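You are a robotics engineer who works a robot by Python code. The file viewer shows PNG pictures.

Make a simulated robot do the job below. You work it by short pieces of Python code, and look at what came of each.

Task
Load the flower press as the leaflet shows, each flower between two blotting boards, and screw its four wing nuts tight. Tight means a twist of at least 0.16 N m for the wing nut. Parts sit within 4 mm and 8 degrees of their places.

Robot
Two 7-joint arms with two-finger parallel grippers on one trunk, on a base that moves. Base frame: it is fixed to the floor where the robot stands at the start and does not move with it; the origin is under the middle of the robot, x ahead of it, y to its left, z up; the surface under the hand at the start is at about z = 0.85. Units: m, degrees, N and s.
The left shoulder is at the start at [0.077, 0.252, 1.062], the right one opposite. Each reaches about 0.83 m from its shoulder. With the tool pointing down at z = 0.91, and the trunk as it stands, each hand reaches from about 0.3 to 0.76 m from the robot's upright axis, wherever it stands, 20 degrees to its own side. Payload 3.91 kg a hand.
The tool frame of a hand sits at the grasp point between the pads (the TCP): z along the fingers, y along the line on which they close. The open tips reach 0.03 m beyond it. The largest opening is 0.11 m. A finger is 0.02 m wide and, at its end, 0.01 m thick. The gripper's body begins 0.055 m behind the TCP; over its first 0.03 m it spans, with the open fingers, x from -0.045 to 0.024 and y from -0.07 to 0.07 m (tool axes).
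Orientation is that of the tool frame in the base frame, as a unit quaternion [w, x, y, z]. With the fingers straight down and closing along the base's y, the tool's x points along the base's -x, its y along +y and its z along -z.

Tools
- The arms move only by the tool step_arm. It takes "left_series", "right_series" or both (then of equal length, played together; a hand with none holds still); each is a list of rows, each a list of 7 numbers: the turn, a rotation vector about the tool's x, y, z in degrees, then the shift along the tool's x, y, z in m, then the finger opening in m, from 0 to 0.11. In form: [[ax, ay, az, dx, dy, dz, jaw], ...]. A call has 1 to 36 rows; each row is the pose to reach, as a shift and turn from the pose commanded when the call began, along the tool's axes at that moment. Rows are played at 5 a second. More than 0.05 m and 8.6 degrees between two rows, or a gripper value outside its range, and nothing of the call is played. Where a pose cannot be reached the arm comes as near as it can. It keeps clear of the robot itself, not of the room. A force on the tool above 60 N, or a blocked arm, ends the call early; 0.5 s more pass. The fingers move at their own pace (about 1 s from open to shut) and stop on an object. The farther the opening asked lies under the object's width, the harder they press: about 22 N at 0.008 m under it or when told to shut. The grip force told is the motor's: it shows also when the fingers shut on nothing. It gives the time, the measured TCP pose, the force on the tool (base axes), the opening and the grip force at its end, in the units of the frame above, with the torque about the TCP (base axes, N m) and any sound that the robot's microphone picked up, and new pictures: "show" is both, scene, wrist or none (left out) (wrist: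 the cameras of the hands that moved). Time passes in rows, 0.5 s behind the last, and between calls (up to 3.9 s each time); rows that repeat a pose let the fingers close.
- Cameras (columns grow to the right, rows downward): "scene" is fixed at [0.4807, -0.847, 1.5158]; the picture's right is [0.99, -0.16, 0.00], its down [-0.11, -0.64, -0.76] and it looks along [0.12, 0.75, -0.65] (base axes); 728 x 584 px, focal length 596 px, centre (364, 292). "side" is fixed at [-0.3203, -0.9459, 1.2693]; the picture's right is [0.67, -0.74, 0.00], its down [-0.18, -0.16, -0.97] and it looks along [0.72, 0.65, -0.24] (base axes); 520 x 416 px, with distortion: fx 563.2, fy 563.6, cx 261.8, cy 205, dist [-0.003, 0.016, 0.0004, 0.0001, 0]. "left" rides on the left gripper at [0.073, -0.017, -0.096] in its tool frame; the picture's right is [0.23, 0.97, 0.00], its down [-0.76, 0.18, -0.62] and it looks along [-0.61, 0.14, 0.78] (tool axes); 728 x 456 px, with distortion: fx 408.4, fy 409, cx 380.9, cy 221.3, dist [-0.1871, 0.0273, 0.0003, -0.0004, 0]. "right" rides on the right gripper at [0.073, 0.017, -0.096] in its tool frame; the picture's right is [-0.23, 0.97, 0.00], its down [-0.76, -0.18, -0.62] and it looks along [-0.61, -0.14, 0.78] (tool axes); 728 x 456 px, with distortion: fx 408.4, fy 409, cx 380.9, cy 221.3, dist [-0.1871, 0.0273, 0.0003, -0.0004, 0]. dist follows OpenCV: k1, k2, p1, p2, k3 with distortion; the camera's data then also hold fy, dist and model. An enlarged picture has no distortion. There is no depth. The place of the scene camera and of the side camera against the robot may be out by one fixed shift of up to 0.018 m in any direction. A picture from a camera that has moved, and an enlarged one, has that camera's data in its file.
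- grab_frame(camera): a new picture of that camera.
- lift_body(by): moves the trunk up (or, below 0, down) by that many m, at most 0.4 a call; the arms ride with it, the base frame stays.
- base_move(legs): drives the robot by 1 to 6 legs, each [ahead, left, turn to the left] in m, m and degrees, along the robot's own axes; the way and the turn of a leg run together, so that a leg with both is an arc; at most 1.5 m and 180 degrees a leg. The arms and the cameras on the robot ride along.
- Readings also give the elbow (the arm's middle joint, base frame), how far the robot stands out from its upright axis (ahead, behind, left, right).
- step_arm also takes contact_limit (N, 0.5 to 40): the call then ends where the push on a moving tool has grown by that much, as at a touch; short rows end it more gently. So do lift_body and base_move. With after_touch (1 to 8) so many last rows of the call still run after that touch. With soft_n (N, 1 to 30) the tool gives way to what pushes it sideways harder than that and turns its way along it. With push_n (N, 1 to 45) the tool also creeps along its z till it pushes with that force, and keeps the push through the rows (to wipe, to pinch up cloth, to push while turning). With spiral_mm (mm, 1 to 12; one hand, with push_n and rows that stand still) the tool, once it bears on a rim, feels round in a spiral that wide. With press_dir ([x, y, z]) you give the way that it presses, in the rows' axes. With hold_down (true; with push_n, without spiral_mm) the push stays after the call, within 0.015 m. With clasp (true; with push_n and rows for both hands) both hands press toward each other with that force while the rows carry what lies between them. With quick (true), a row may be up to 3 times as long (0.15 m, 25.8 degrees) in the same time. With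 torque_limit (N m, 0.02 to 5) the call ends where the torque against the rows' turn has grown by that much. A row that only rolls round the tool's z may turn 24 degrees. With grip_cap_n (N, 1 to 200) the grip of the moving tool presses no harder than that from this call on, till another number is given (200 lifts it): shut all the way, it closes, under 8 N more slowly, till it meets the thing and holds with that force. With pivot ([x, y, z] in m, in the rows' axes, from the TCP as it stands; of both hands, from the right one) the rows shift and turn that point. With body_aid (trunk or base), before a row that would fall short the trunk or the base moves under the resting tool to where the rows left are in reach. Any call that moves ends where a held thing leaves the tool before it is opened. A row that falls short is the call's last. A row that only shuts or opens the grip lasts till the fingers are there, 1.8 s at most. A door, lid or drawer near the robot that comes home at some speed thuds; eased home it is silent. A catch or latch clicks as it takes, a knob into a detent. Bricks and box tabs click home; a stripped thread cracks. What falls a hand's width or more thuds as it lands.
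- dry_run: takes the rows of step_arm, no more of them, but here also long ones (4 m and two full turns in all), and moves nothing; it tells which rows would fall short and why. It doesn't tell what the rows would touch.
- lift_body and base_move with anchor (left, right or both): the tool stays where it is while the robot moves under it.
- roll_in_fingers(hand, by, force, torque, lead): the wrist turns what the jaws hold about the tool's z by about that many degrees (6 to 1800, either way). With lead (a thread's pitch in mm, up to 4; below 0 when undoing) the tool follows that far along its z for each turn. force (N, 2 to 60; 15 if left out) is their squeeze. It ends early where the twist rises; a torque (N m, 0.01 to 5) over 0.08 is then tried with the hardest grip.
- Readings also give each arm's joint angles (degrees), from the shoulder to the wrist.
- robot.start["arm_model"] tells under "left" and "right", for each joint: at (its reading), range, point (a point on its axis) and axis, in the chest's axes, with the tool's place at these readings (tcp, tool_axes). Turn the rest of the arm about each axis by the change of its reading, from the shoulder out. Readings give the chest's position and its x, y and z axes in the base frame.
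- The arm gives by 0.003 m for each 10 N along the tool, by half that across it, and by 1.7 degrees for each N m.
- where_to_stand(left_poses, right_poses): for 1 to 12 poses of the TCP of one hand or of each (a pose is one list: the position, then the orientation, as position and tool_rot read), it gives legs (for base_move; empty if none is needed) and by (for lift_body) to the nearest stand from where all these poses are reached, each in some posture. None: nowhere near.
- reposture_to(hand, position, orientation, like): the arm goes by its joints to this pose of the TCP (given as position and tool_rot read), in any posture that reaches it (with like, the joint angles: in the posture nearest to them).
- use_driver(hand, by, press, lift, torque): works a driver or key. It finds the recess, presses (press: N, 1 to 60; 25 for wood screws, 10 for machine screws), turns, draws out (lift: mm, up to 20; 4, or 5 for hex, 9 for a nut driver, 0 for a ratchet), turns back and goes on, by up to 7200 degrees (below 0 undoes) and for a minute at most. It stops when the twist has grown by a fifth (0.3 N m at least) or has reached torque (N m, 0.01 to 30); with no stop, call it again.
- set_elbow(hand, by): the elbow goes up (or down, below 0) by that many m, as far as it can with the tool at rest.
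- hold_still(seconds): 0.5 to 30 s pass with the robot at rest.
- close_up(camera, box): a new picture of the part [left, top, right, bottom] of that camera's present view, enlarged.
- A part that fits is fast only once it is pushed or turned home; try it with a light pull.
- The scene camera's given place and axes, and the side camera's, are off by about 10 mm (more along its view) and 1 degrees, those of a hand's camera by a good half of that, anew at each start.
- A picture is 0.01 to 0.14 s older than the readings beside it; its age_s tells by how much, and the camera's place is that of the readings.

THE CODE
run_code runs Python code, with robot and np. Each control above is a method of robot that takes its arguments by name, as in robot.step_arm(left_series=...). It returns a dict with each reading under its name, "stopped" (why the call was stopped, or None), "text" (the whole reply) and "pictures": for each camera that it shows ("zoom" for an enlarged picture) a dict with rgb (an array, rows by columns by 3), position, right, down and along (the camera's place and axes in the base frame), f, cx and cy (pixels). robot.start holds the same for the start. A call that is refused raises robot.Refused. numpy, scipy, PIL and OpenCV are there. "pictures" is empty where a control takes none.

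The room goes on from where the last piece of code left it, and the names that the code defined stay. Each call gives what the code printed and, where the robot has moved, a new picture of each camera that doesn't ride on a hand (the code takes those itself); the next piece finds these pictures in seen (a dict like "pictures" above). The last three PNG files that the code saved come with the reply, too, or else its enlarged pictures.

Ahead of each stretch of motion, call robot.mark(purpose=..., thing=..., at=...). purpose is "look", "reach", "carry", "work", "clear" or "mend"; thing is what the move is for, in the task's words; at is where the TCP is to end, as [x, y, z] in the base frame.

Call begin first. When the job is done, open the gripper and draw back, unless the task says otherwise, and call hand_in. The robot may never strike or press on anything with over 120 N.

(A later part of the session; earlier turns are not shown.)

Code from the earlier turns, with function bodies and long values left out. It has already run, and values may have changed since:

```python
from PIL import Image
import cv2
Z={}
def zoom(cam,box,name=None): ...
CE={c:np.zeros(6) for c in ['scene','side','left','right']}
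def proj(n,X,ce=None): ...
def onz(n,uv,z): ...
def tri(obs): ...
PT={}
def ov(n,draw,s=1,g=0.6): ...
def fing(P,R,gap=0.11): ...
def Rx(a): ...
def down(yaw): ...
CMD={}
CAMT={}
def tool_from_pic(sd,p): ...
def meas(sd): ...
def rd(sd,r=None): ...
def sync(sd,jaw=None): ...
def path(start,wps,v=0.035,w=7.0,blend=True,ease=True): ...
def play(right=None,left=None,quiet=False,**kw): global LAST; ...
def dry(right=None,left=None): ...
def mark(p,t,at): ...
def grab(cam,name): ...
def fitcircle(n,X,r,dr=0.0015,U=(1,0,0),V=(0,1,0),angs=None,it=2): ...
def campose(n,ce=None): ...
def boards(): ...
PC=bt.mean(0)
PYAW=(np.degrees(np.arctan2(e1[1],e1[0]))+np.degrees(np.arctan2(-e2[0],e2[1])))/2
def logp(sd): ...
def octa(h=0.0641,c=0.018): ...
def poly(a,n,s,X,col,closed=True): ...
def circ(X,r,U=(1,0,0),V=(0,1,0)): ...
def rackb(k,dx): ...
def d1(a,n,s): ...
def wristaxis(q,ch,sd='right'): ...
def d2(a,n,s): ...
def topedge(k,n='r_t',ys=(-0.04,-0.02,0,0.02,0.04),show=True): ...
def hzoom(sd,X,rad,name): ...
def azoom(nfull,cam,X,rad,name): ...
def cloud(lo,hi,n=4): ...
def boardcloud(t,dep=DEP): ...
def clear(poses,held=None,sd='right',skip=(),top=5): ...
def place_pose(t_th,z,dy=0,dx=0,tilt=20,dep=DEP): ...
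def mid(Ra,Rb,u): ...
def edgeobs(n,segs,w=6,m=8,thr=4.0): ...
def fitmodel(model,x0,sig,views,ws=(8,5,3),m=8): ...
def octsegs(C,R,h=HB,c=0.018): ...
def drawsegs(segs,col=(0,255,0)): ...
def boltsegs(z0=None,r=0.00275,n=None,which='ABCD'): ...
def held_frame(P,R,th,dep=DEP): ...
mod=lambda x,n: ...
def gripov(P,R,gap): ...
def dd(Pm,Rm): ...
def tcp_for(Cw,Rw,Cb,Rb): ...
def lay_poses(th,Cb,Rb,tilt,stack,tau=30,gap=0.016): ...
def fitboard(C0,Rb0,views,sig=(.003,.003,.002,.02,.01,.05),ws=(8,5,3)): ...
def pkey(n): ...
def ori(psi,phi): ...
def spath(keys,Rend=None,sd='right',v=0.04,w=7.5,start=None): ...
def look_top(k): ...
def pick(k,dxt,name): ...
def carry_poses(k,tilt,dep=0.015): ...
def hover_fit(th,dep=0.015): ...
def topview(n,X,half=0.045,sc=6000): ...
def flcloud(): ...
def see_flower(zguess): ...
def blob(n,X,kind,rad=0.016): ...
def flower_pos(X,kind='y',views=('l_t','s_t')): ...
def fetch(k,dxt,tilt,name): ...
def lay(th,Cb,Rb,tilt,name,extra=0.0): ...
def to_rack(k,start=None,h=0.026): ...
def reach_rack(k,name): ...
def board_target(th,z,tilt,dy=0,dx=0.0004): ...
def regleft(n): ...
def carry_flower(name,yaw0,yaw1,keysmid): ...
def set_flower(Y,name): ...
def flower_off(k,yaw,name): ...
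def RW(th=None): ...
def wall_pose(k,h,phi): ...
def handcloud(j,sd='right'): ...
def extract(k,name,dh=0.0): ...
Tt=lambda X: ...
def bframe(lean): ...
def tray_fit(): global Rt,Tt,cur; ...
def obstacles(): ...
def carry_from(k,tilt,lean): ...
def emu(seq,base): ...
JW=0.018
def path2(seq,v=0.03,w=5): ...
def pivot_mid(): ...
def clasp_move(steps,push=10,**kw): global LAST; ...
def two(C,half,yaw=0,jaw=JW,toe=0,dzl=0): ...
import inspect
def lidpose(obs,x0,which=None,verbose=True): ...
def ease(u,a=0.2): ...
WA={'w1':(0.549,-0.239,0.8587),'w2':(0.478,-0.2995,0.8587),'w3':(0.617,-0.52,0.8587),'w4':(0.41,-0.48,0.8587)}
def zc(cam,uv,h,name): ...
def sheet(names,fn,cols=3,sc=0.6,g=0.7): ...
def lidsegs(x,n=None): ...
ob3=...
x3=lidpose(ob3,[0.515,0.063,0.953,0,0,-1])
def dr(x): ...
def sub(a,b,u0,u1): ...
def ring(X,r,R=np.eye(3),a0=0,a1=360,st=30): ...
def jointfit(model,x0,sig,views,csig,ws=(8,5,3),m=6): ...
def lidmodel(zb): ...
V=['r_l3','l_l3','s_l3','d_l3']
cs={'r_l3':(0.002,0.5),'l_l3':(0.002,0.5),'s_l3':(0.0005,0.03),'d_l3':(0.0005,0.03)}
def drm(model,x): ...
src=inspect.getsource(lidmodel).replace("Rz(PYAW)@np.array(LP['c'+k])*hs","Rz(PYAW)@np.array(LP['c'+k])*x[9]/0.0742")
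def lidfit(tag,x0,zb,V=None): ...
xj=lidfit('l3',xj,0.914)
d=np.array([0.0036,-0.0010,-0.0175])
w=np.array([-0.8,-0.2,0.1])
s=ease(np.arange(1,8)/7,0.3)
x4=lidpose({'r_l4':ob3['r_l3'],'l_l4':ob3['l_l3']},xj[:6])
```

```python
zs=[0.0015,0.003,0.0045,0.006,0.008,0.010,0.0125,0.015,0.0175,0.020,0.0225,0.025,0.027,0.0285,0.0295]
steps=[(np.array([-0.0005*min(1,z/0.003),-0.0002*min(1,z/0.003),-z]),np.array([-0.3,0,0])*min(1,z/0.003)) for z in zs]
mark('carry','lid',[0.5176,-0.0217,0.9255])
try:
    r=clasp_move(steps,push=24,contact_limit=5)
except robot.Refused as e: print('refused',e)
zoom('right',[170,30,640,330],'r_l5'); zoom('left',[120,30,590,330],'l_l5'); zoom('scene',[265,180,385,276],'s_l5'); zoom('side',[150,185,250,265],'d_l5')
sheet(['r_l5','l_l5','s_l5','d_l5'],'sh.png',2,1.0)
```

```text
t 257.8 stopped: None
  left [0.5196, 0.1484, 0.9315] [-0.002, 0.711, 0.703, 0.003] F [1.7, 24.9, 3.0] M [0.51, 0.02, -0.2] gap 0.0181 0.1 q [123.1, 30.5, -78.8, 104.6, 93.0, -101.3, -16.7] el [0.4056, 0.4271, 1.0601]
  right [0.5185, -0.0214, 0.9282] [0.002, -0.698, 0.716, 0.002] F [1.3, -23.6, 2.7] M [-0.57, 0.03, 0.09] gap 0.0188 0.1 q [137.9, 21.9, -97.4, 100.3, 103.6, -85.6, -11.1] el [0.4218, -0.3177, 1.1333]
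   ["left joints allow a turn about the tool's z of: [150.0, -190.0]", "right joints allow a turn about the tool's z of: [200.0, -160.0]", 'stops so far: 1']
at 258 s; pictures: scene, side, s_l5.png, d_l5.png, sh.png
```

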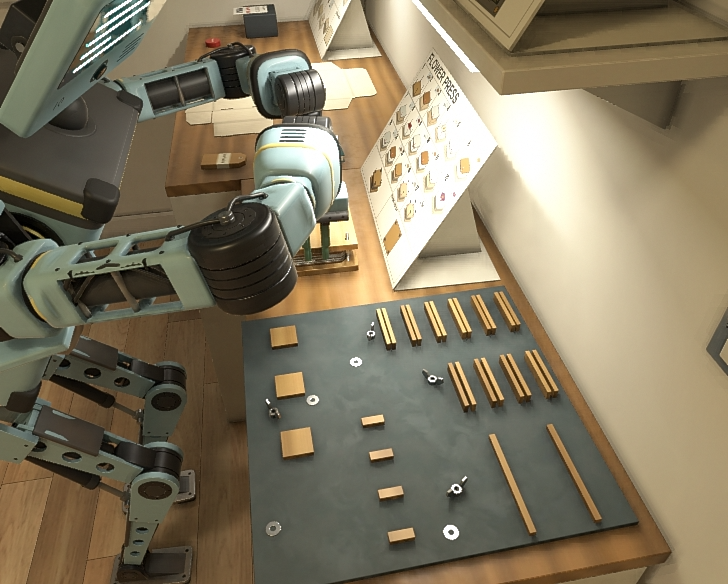

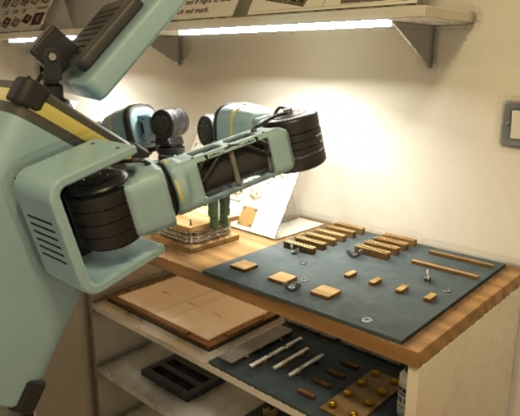

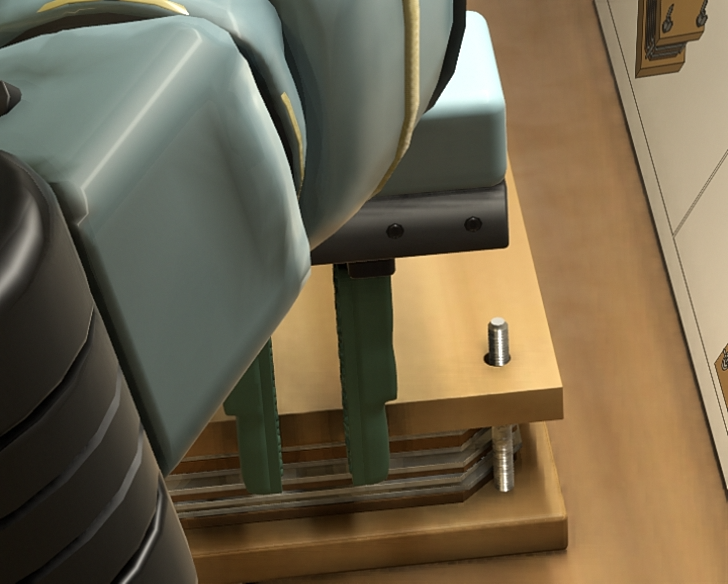

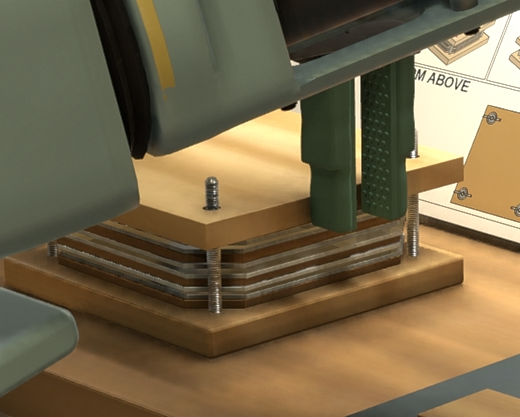

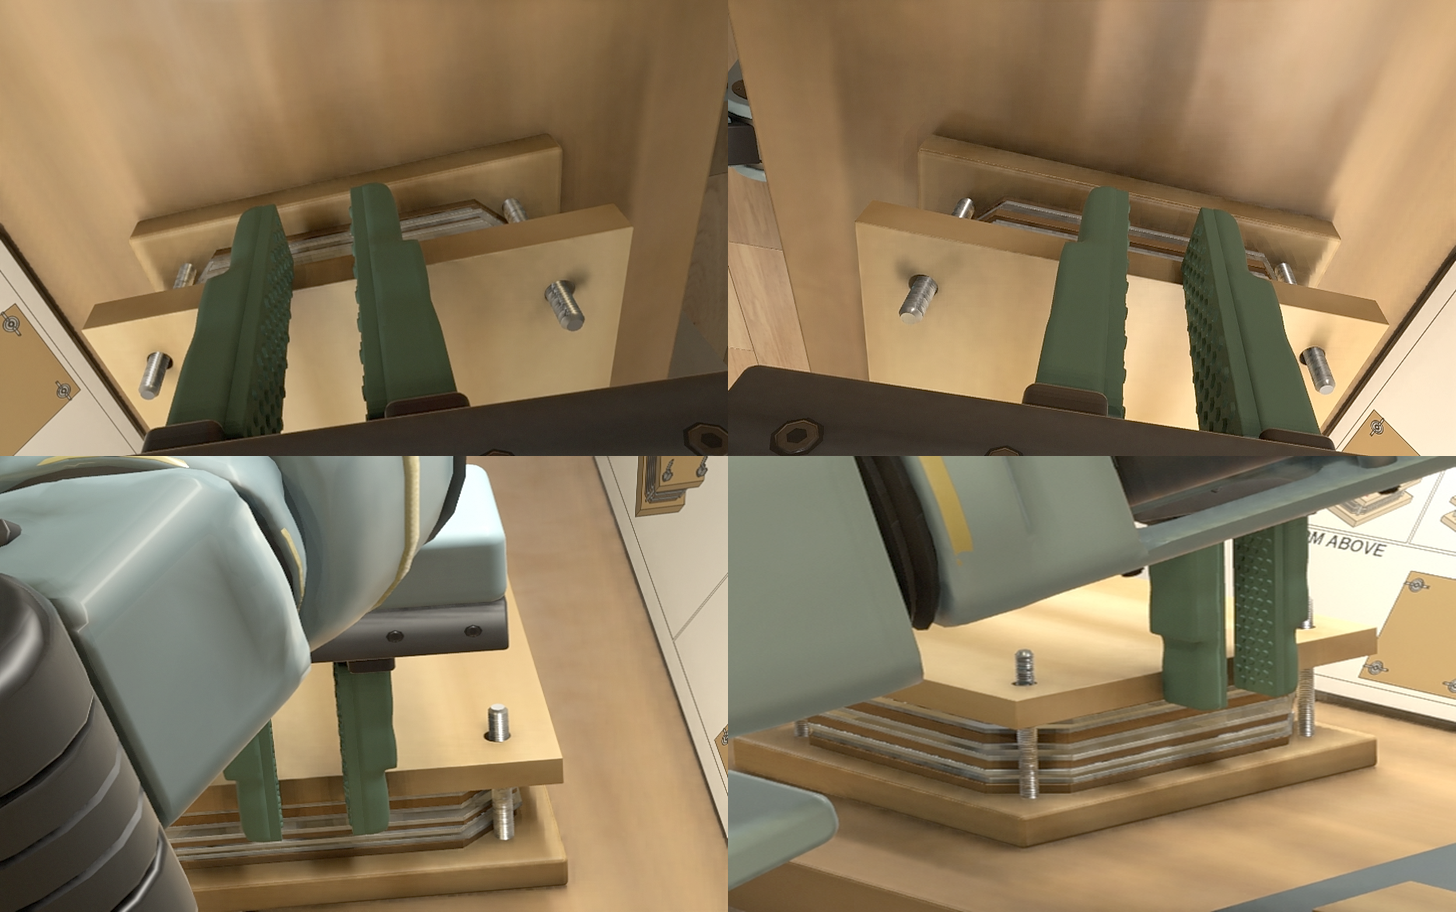

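```python
SC=dict(w1=(355,361),w2=(313,400),w3=(451,532),w4=(273,528),n1=(272,409),n2=(432,377),n3=(457,487),n4=(371,331))
for k,uv in SC.items():
    p=robot.close_up(camera='scene',box=[uv[0]-36,uv[1]-23,uv[0]+36,uv[1]+22])['pictures']['zoom']; Z['s_'+k]=p
print(Z['s_w1']['rgb'].shape)
sheet(['s_'+k for k in SC],'sh.png',4,0.5)
for k in WA:
    X=onz('s_'+k,proj('s_'+k,onz('s_a',SC[k],0.8586)),0.8586)
    X,r_,e=fitcircle('s_'+k,X,0.009,0.003,it=3); Xi,ri,ei=fitcircle('s_'+k,X,0.0032,0.0012); print(k,np.round(X,4),round(r_,5),round(e,5),'| in',np.round(Xi,4),round(ri,5)); WA[k]=X
    for n in ['r_b'+k,'l_b'+k]:
        if n in Z:
            X2,r2,e=fitcircle(n,X,0.009,0.004,it=4); Xi,ri,ei=fitcircle(n,X2,0.0032,0.0012); print('   ',n,np.round(X2,4),round(r2,5),round(e,5),round(ri,5), np.round(tri({n:proj(n,X2),'s_'+k:proj('s_'+k,X)}),4))
```

```text
(584, 728, 3)
w1 [ 0.5506 -0.2385  0.8586] 0.00878 4e-05 | in [ 0.5505 -0.2385  0.8586] 0.00351
w2 [ 0.479  -0.2992  0.8586] 0.0088 3e-05 | in [ 0.479  -0.2992  0.8586] 0.00349
    l_bw2 [ 0.4809 -0.3006  0.8586] 0.00882 5e-05 0.0034 [ 0.48   -0.3001  0.8591]
w3 [ 0.6186 -0.5211  0.8586] 0.00879 3e-05 | in [ 0.6186 -0.5211  0.8586] 0.00351
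    r_bw3 [ 0.6206 -0.5223  0.8586] 0.00892 2e-05 0.00337 [ 0.6182 -0.5232  0.8637]
w4 [ 0.4141 -0.4811  0.8586] 0.00887 3e-05 | in [ 0.4141 -0.4811  0.8586] 0.00342
    r_bw4 [ 0.4163 -0.4818  0.8586] 0.00894 2e-05 0.00336 [ 0.4141 -0.4802  0.8558]
at 258 s; pictures: sh.png
```

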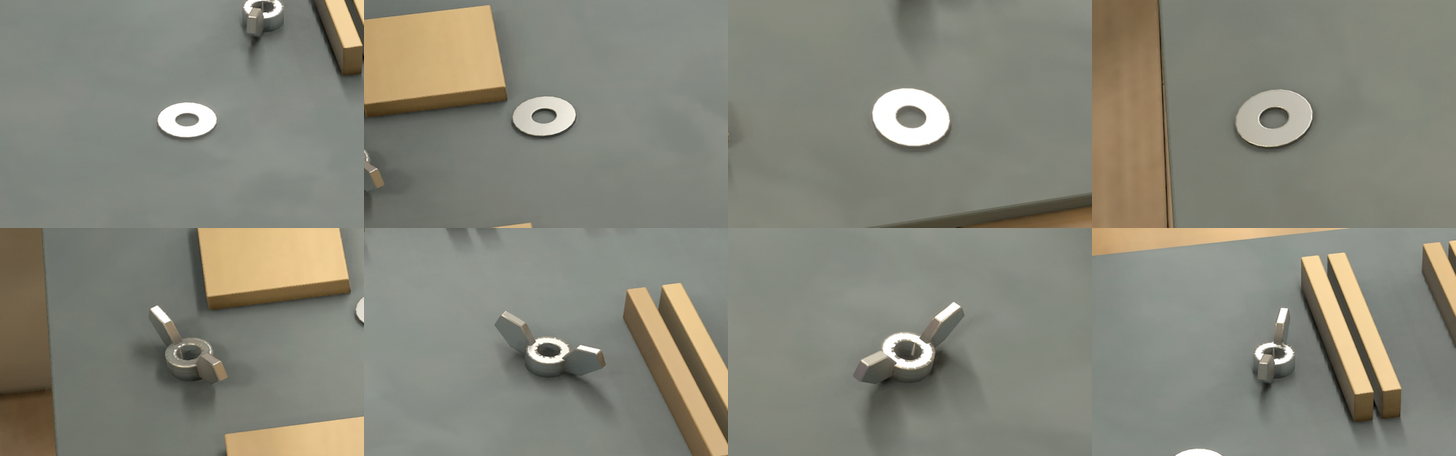

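```python
zoom('scene',[240,300,480,440],'s_t1'); zoom('scene',[240,440,480,580],'s_t2')
def tv(n,X,half,sc,z):
    a=topview(n,[X[0],X[1],z],half,sc); a=(255*(a/255.)**0.7).astype(np.uint8).copy()
    for g in np.arange(-1,1,0.02):
        u=(g-X[0]+half)*sc; v=(X[1]+half-g)*sc
        if 0<u<a.shape[1]: cv2.line(a,(int(u),0),(int(u),12),(255,0,0),1); cv2.putText(a,'%.2f'%g,(int(u)-14,24),0,0.35,(255,0,0))
        if 0<v<a.shape[0]: cv2.line(a,(0,int(v)),(12,int(v)),(255,0,0),1); cv2.putText(a,'%.2f'%g,(14,int(v)+4),0,0.35,(255,0,0))
    return a
Image.fromarray(tv('s_t1',(0.54,-0.26),0.16,3600,0.8572)).save('o1.png')
Image.fromarray(np.vstack([np.hstack([ov('s_n'+k,lambda a,n,s:None) for k in '12']),np.hstack([ov('s_n'+k,lambda a,n,s:None) for k in '34'])])).save('o2.png')
```

```text
at 258 s; pictures: s_t2.png, o1.png, o2.png
```

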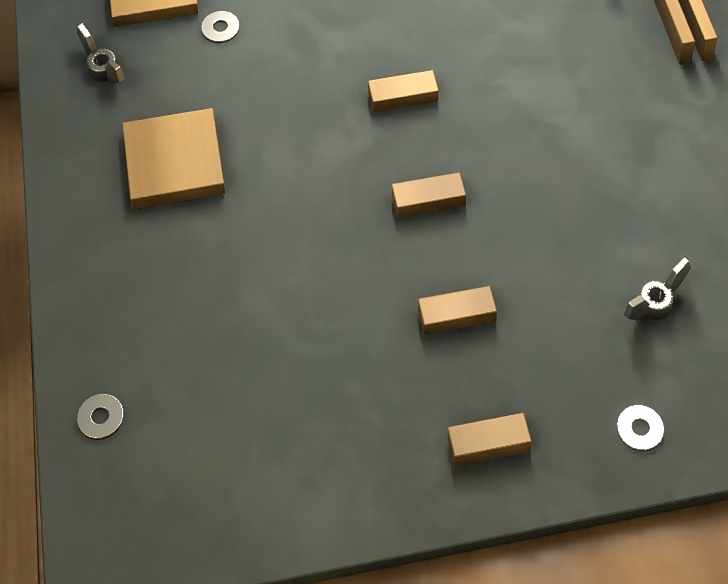

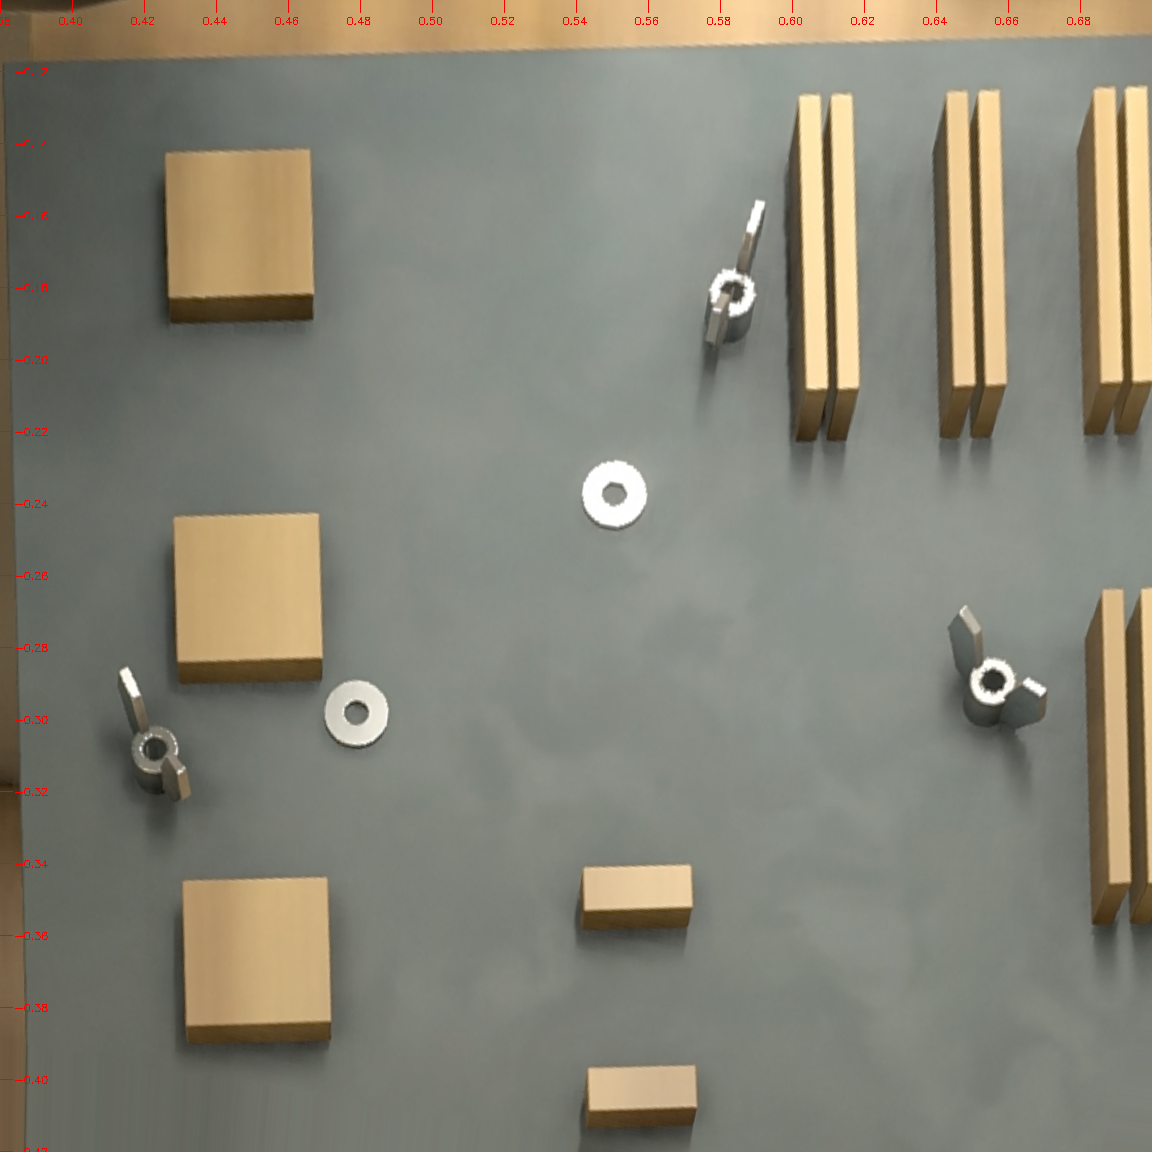

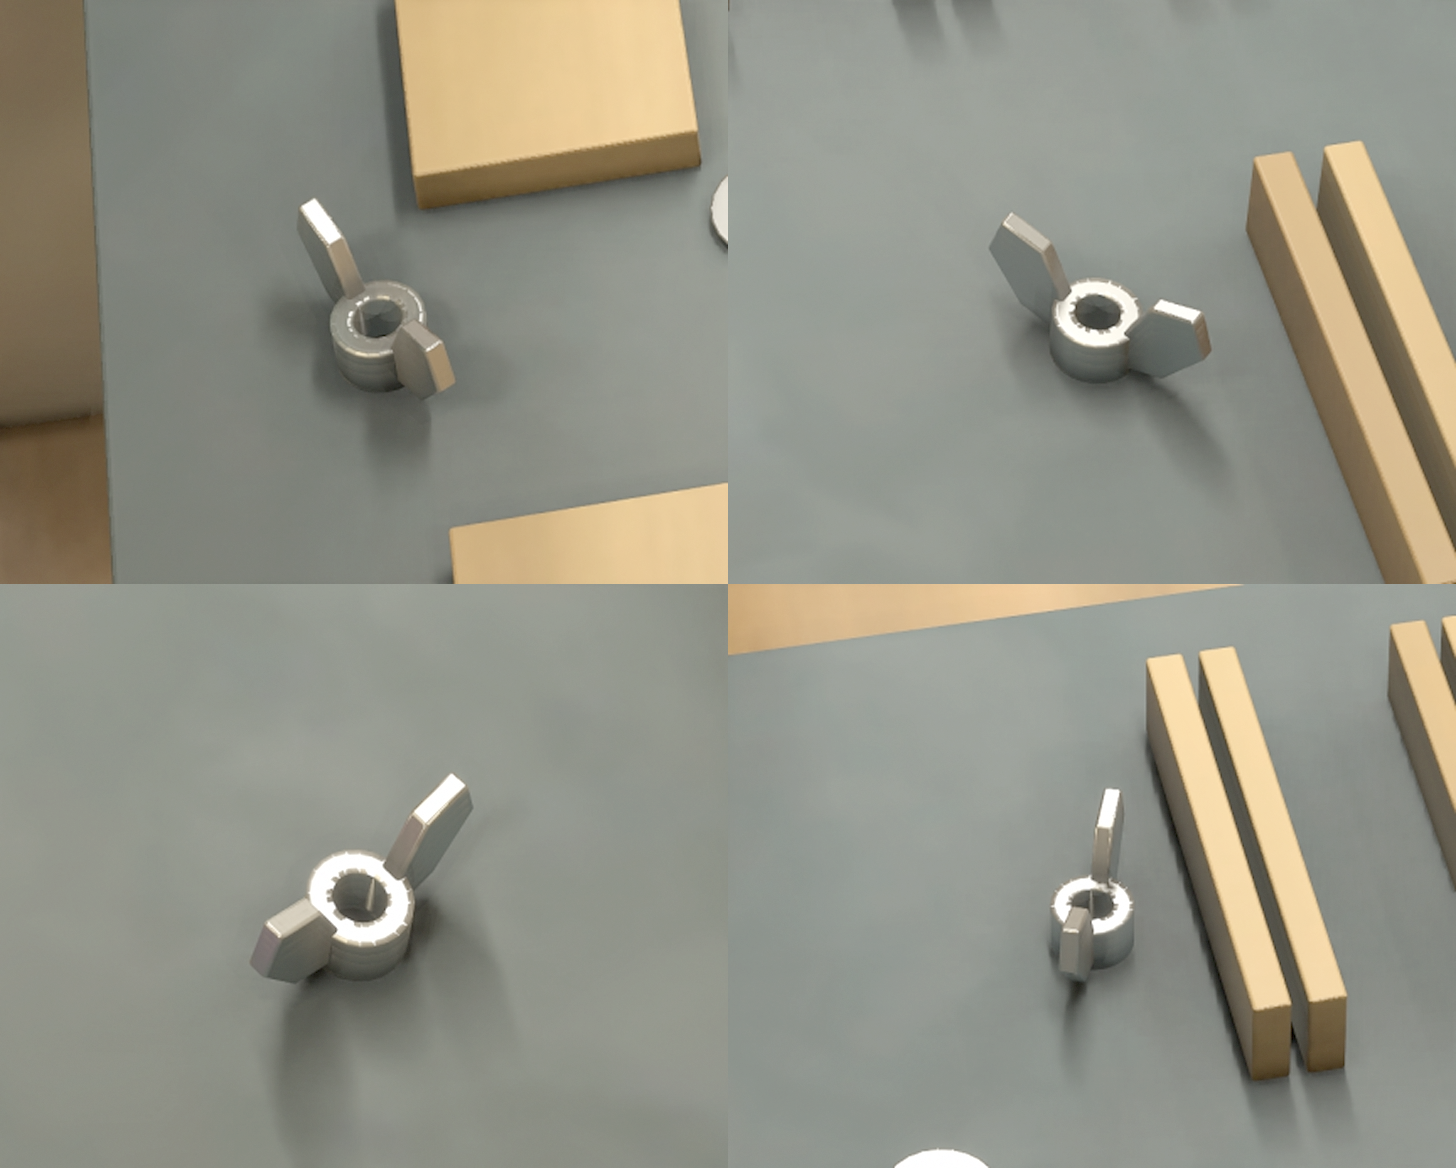

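```python
def vcam(sd,P,R,name):
    b=Z[sd[0]+'_b']; Rc=R@CAMT[sd][1]; p={k:b[k] for k in b if k in('f','fy','cx','cy','dist','rgb')}
    p.update(position=(P+R@CAMT[sd][0]).tolist(),right=Rc[:,0].tolist(),down=Rc[:,1].tolist(),along=Rc[:,2].tolist()); Z[name]=p
for P,R in [((0.52,0.245,1.0),Rx(-28)@down(-95)),((0.52,0.24,0.97),Rx(-30)@down(-100)),((0.52,0.24,0.96),Rx(-25)@down(-100)),((0.52,0.235,0.95),Rx(-20)@down(-100))]:
    P=np.array(P); vcam('left',P,R,'l_v'); print(np.round(Z['l_v']['position'],3),[np.round(proj('l_v',PT[k+'t'])).tolist() for k in 'ABCD'],'tips',np.round(proj('l_v',np.array([P+R@np.array([0,s*0.055,0.03]) for s in(-1,1)]))).tolist(),np.round(P+R[:,2]*0.03,3))
```

```text
[0.509 0.356 1.05 ] [[292.0, 242.0], [417.0, 257.0], [455.0, 203.0], [282.0, 181.0]] tips [[243.0, 145.0], [531.0, 203.0]] [0.52  0.231 0.974]
[0.516 0.353 1.016] [[306.0, 269.0], [436.0, 275.0], [471.0, 229.0], [286.0, 220.0]] tips [[243.0, 145.0], [531.0, 203.0]] [0.52  0.225 0.944]
[0.516 0.348 1.015] [[303.0, 304.0], [436.0, 309.0], [471.0, 262.0], [283.0, 253.0]] tips [[243.0, 145.0], [531.0, 203.0]] [0.52  0.227 0.933]
[0.516 0.338 1.015] [[299.0, 338.0], [438.0, 343.0], [475.0, 292.0], [278.0, 283.0]] tips [[243.0, 145.0], [531.0, 203.0]] [0.52  0.225 0.922]
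at 258 s; pictures: none, as the robot has not moved
```

```python
for sd,sg in(('right',1),('left',-1)):
    P,R=meas(sd); print(sd,np.round(P,4),np.round(CMD[sd][0],4)); CMD[sd][0][1]=P[1]+sg*0.006
PR,RR,_=CMD['right']; PL,RL,_=CMD['left']
VL=[np.array([0.52,0.245,0.975]),Rx(-33)@down(-100),0.11]
ZT=0.8572
rel=[0.003,0.008,0.014]
pr=[[PR+[0,-a,0.0],RR,JW] for a in rel]; pl=[[PL+[0,a,0.0],RL,JW] for a in rel]
Hw=np.array([WA['w1'][0],WA['w1'][1],ZT+0.03+0.02])
pr+=path(pr[-1],[(PR+[0.002,-0.04,0.008],down(90),0.022),((Hw[0],Hw[1]+0.02,0.93),down(90),0.028),(Hw,down(90),0.028)],v=0.03)
pl+=path(pl[-1],[(PL+[0,0.035,0.008],Rx(-8)@down(-92),0.03),VL],v=0.02,w=5)
print(len(pr),len(pl)); clear(pr[4:],sd='right'); clear(pl[4:],sd='left'); 
n=max(len(pr),len(pl)); r=dry(right=pr+[pr[-1]]*(n-len(pr)),left=pl+[pl[-1]]*(n-len(pl)))
```

```text
right [ 0.5166 -0.022   0.9282] [ 0.5176 -0.025   0.928 ]
left [0.5205 0.1477 0.9328] [0.5217 0.1445 0.9295]
12 11
  clear: [(('fing', 'stuff'), 3, 7), (('fing', 'mat'), 20, 7), (('fing', 'railsW'), 22, 7), (('fing', 'table'), 26, 7), (('fing', 'boltB'), 65, 0)]
  clear: [(('fing', 'boltC'), 48, 0), (('fing', 'boltD'), 51, 0), (('fing', 'table'), 56, 0), (('fing', 'leaf'), 78, 6), (('body', 'boltC'), 81, 0)]
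every row is in reach
at 258 s; pictures: scene, side
```

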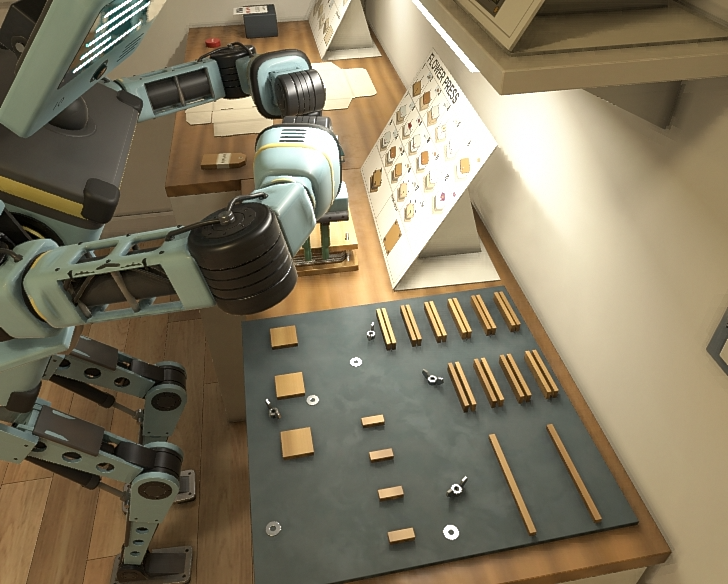

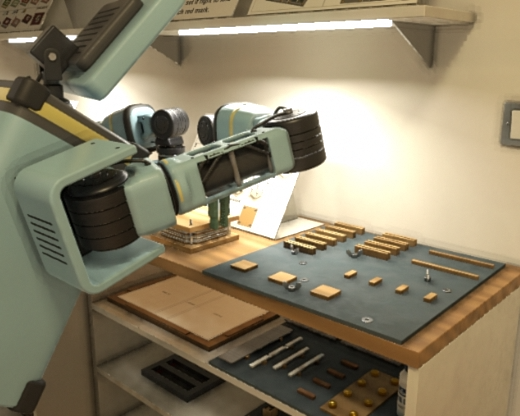

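```python
rel=[0.004,0.010,0.018,0.028]
pr=[[PR+[0,-a,0.0],RR,JW] for a in rel]; pl=[[PL+[0,a,0.0],RL,JW] for a in rel]
pr+=path(pr[-1],[(PR+[0.004,-0.06,0.006],down(90),0.022),((Hw[0],Hw[1]+0.025,0.927),down(90),0.028),(Hw,down(90),0.028)],v=0.03)
pl+=path(pl[-1],[(PL+[0,0.05,0.01],Rx(-10)@down(-93),0.04),VL],v=0.02,w=5)
mark('clear','lid',PR+[0,-0.028,0])
k=5
r=play(right=pr[:k],left=pl[:k])
mark('reach','washer',Hw)
r=play(right=pr[k:],left=pl[k:])
logp('right'); logp('left')
grab('left','l_c'); grab('right','r_c')
```

```text
t 259.6 stopped: None
  right [0.5183, -0.0567, 0.9295] [0.006, -0.705, 0.71, 0.005] F [-0.3, -0.4, 0.5] M [0.0, 0.01, -0.05] gap 0.0195 0.0 q [137.6, 28.1, -96.7, 103.9, 102.9, -86.3, -14.5] el [0.4103, -0.3492, 1.1292]
  left [0.5186, 0.175, 0.9331] [0.025, 0.716, 0.698, -0.022] F [0.6, 0.7, -0.9] M [-0.02, -0.01, 0.01] gap 0.0243 0.1 q [121.4, 36.7, -76.2, 107.7, 93.9, -99.0, -20.5] el [0.3926, 0.4588, 1.0539]
   ["left joints allow a turn about the tool's z of: [150.0, -190.0]", "right joints allow a turn about the tool's z of: [200.0, -160.0]", 'stops so far: 1']
t 261.4 stopped: None
  right [0.5495, -0.2355, 0.9055] [-0.001, 0.709, -0.705, -0.002] F [-0.7, -0.4, -0.6] M [0.05, 0.05, 0.03] gap 0.0275 0.0 q [136.2, 51.3, -100.3, 104.0, 98.3, -88.1, -37.9] el [0.3444, -0.464, 1.1004]
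  left [0.5153, 0.2431, 0.9738] [0.221, 0.732, 0.618, -0.183] F [1.2, -0.2, 0.8] M [-0.01, 0.01, -0.01] gap 0.1098 0.0 q [110.9, 57.1, -60.5, 109.2, 110.7, -83.9, -47.0] el [0.3038, 0.5511, 1.0239]
   ["left joints allow a turn about the tool's z of: [130.0, -220.0]", "right joints allow a turn about the tool's z of: [210.0, -130.0]", 'stops so far: 1']
  cam-cmd mm [ 2.2  2.1 -1.5] deg [0.15 0.13 0.12] | read-cmd [-1.1  3.  -1.7] [0.24 0.08 0.32]
  cam-cmd mm [-4.2 -2.8  0.1] deg [-0.35 -0.22  0.28] | read-cmd [-4.7 -1.9 -1.2] [-0.35 -0.11  0.38]
at 261 s; pictures: scene, side, l_c.png, r_c.png
```

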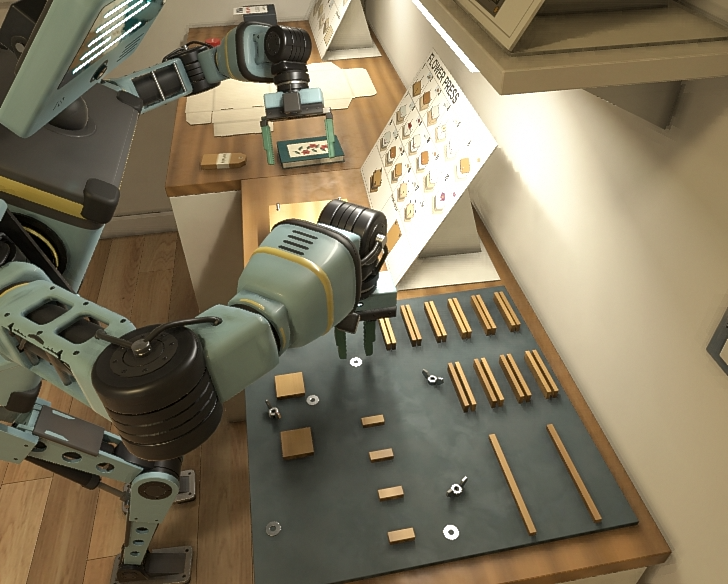

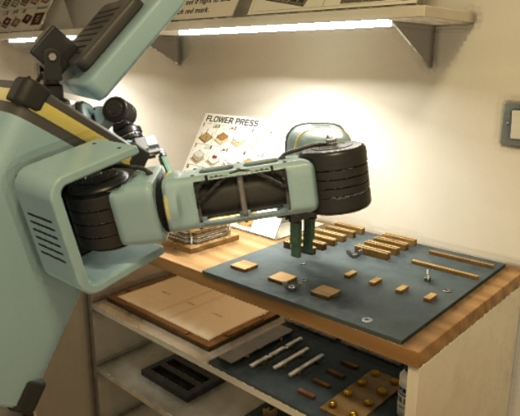

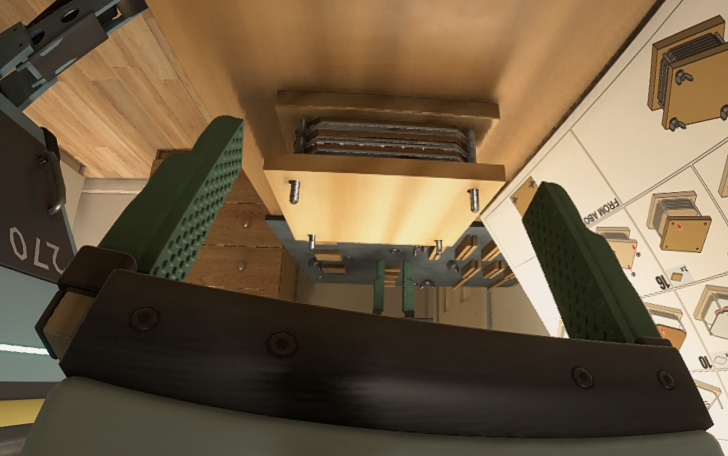

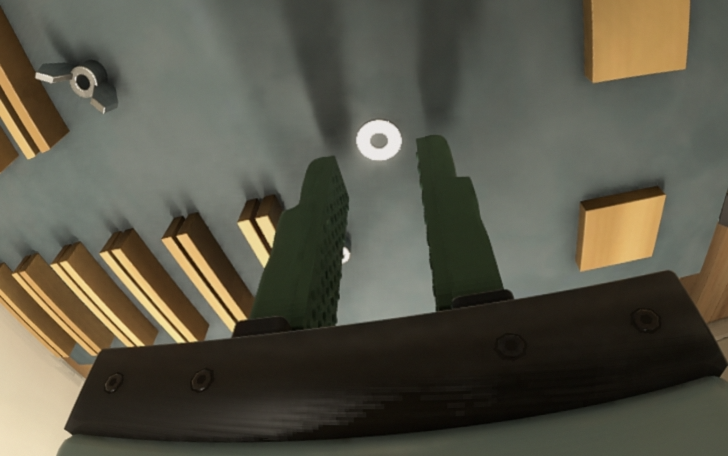

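```python
RW=0.0088
def intool(n,X):
    P,R=tool_from_pic({'r':'right','l':'left'}[n[0]],Z[n]); return R.T@(np.array(X)-P)
def washer_in(n,X0,angs=None,fixz=True):
    X,r_,e=fitcircle(n,X0,RW,0.004,angs=angs,it=4); c,_=campose(n); Xs=c+(X-c)*RW/r_
    return X,Xs,r_,e
def rzoom(name,box=(305,95,455,189)): return zoom('right',box,name)
rzoom('r_w')
X,Xs,r_,e=washer_in('r_w',WA['w1']); print(np.round(X,4),np.round(Xs,4),r_,e,'tool',np.round(intool('r_w',X)*1e3,1),np.round(intool('r_w',Xs)*1e3,1))
P,R=tool_from_pic('right',Z['r_w'])
zoom('scene',[320,320,392,378],'s_w'); zoom('side',[275,225,335,273],'d_w'); zoom('left',[345,235,445,325],'l_w')
Pm=(P+rd('right')[0])/2
ims=[ov('r_w',lambda a,n,s:(fing(P,R,0.028)(a,n,s),poly(a,n,s,circ(X,r_),(0,255,0))))]+[ov(n,lambda a,n,s:(fing(Pm,down(90),0.028)(a,n,s),poly(a,n,s,circ(WA['w1'],RW),(0,255,0)))) for n in('s_w','d_w','l_w')]
def grid(ims,fn,cols=2,w=728):
    ims=[np.array(Image.fromarray(a).resize((w,int(a.shape[0]*w/a.shape[1])),Image.LANCZOS)) for a in ims]
    while len(ims)%cols: ims.append(np.zeros_like(ims[0]))
    rows=[]
    for i in range(0,len(ims),cols):
        h=max(a.shape[0] for a in ims[i:i+cols]); rows.append(np.hstack([np.pad(a,((0,h-a.shape[0]),(0,0),(0,0))) for a in ims[i:i+cols]]))
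    Image.fromarray(np.vstack(rows)).save(fn)
grid(ims,'sh.png'); print(Pm)
```

```text
[ 0.5533 -0.2392  0.8586] [ 0.5535 -0.2386  0.8574] 0.008726223746427873 2.835193528574493e-05 tool [ 2.9 -0.7 47. ] [ 2.3 -0.9 48.3]
[ 0.5511 -0.236   0.9056]
at 261 s; pictures: d_w.png, l_w.png, sh.png
```

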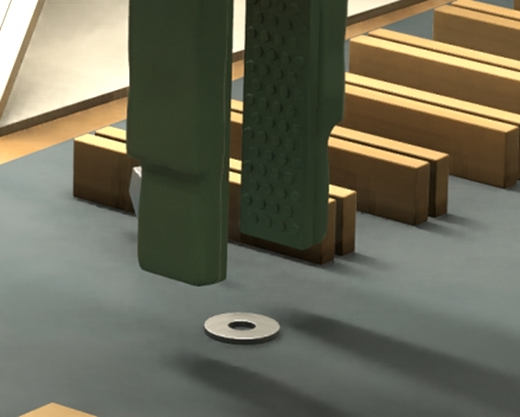

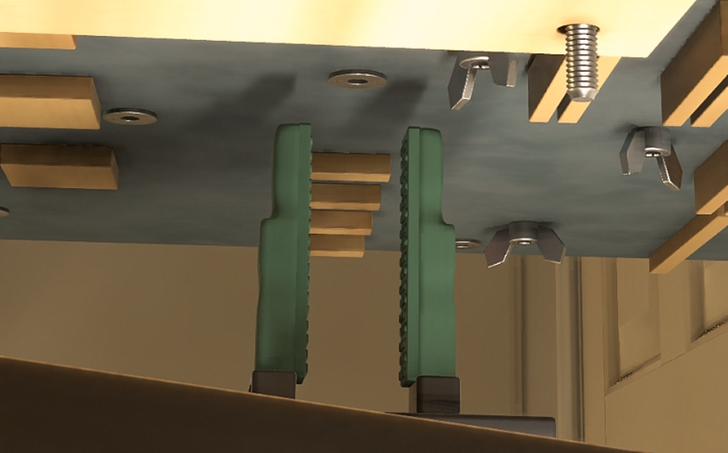

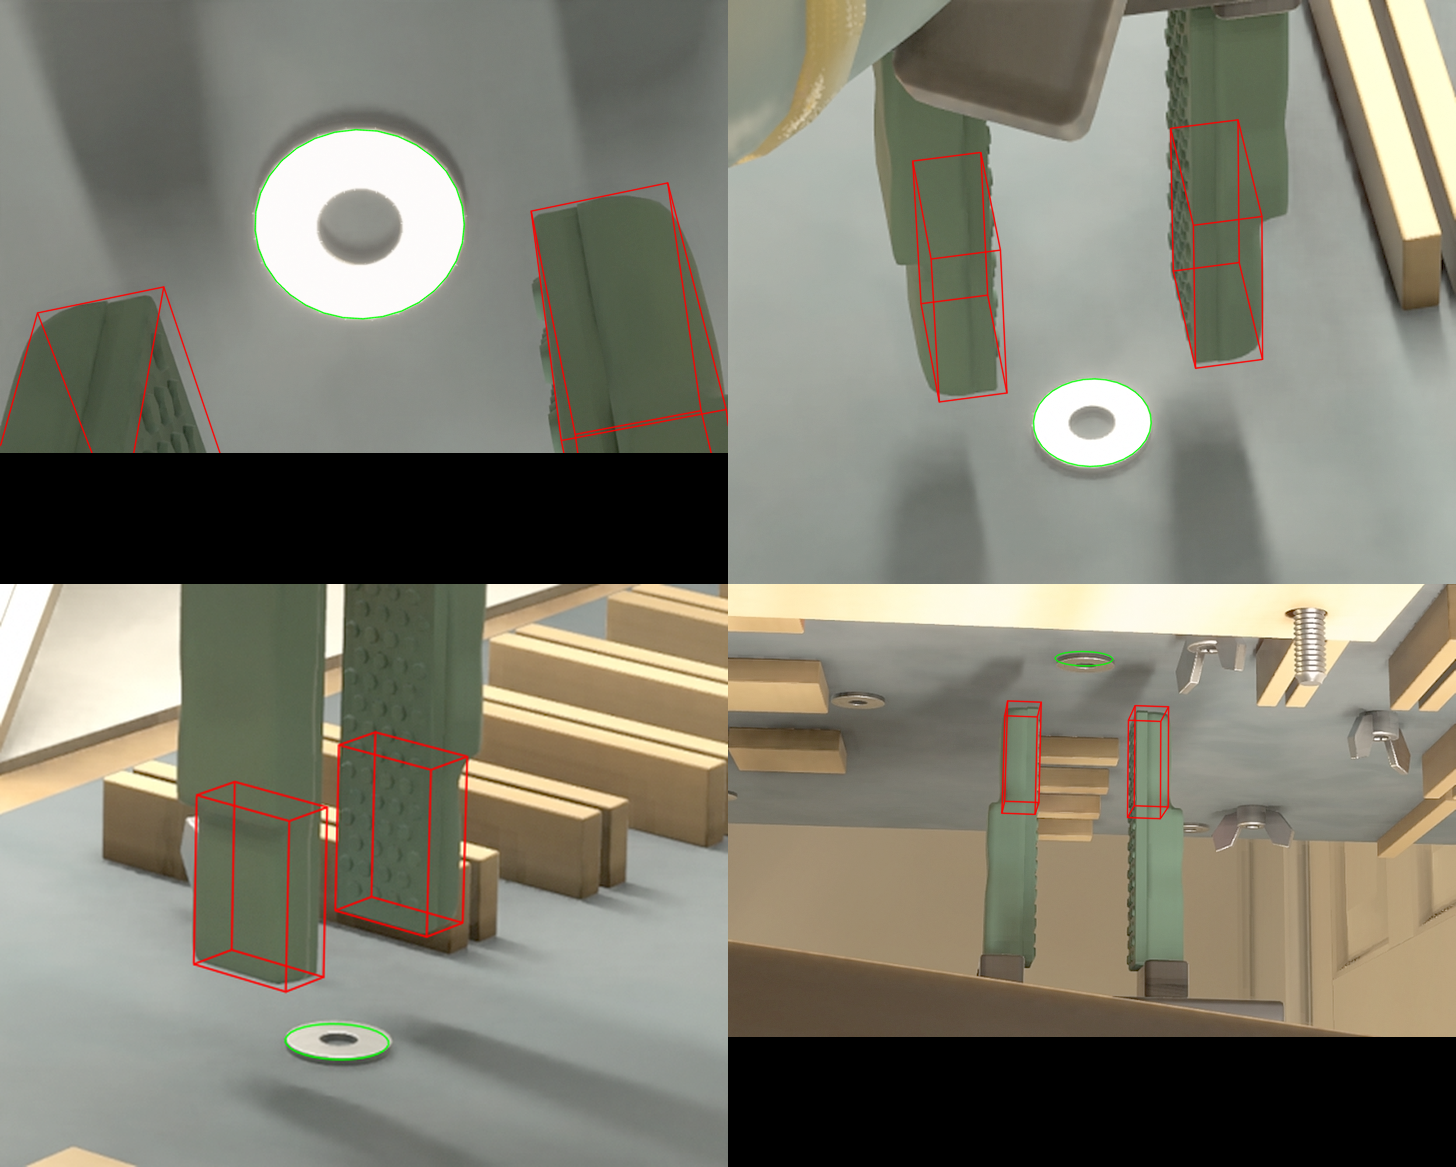

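```python
def toolrows(rows,sd='right',**kw):
    """rows: (dx,dy,dz in m along the tool, jaw)"""
    P,R,_=CMD[sd]; return play(**{sd:[[P+R@np.array(k[:3],float),R,k[3]] for k in rows]},**kw)
P,R=meas('right'); CMD['right'][0]=(P+rd('right')[0])/2; sync('left')
dx,dy,h=0.0026,-0.0004,0.019
zs=[0.004,0.009,0.0135,0.016,0.0173,0.0182,0.019,0.0197,0.0204,0.0211,0.0218]
mark('reach','washer',[WA['w1'][0],WA['w1'][1],ZT+0.03])
r=toolrows([(dx*min(1,z/0.009),dy*min(1,z/0.009),z,0.024) for z in zs],contact_limit=3)
rzoom('r_w'); zoom('left',[365,235,425,275],'l_w'); zoom('side',[275,235,335,283],'d_w');zoom('scene',[320,330,392,388],'s_w')
grid([ov(n,lambda a,n,s:None) for n in('r_w','l_w','d_w','s_w')],'sh.png')
```

```text
t 264.1 stopped: stopped in row 11 (right hand): the force on the tool changed by as much as was asked; the commanded pose now lies on the row's line, as far along as the tool got
  right [0.5501, -0.2371, 0.888] [0.0, 0.708, -0.706, -0.001] F [0.6, 0.4, 0.8] M [-0.03, -0.01, 0.01] gap 0.0237 0.0 q [134.2, 51.8, -100.7, 104.3, 96.6, -86.6, -38.0] el [0.3392, -0.4627, 1.0937]
   ["right joints allow a turn about the tool's z of: [210.0, -130.0]", 'stops so far: 1', "stopped in row 11 (right hand): the force on the tool changed by as much as was asked; the commanded pose now lies on the row's line, as far along as the tool got"]
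at 264 s; pictures: scene, side, d_w.png, s_w.png, sh.png
```

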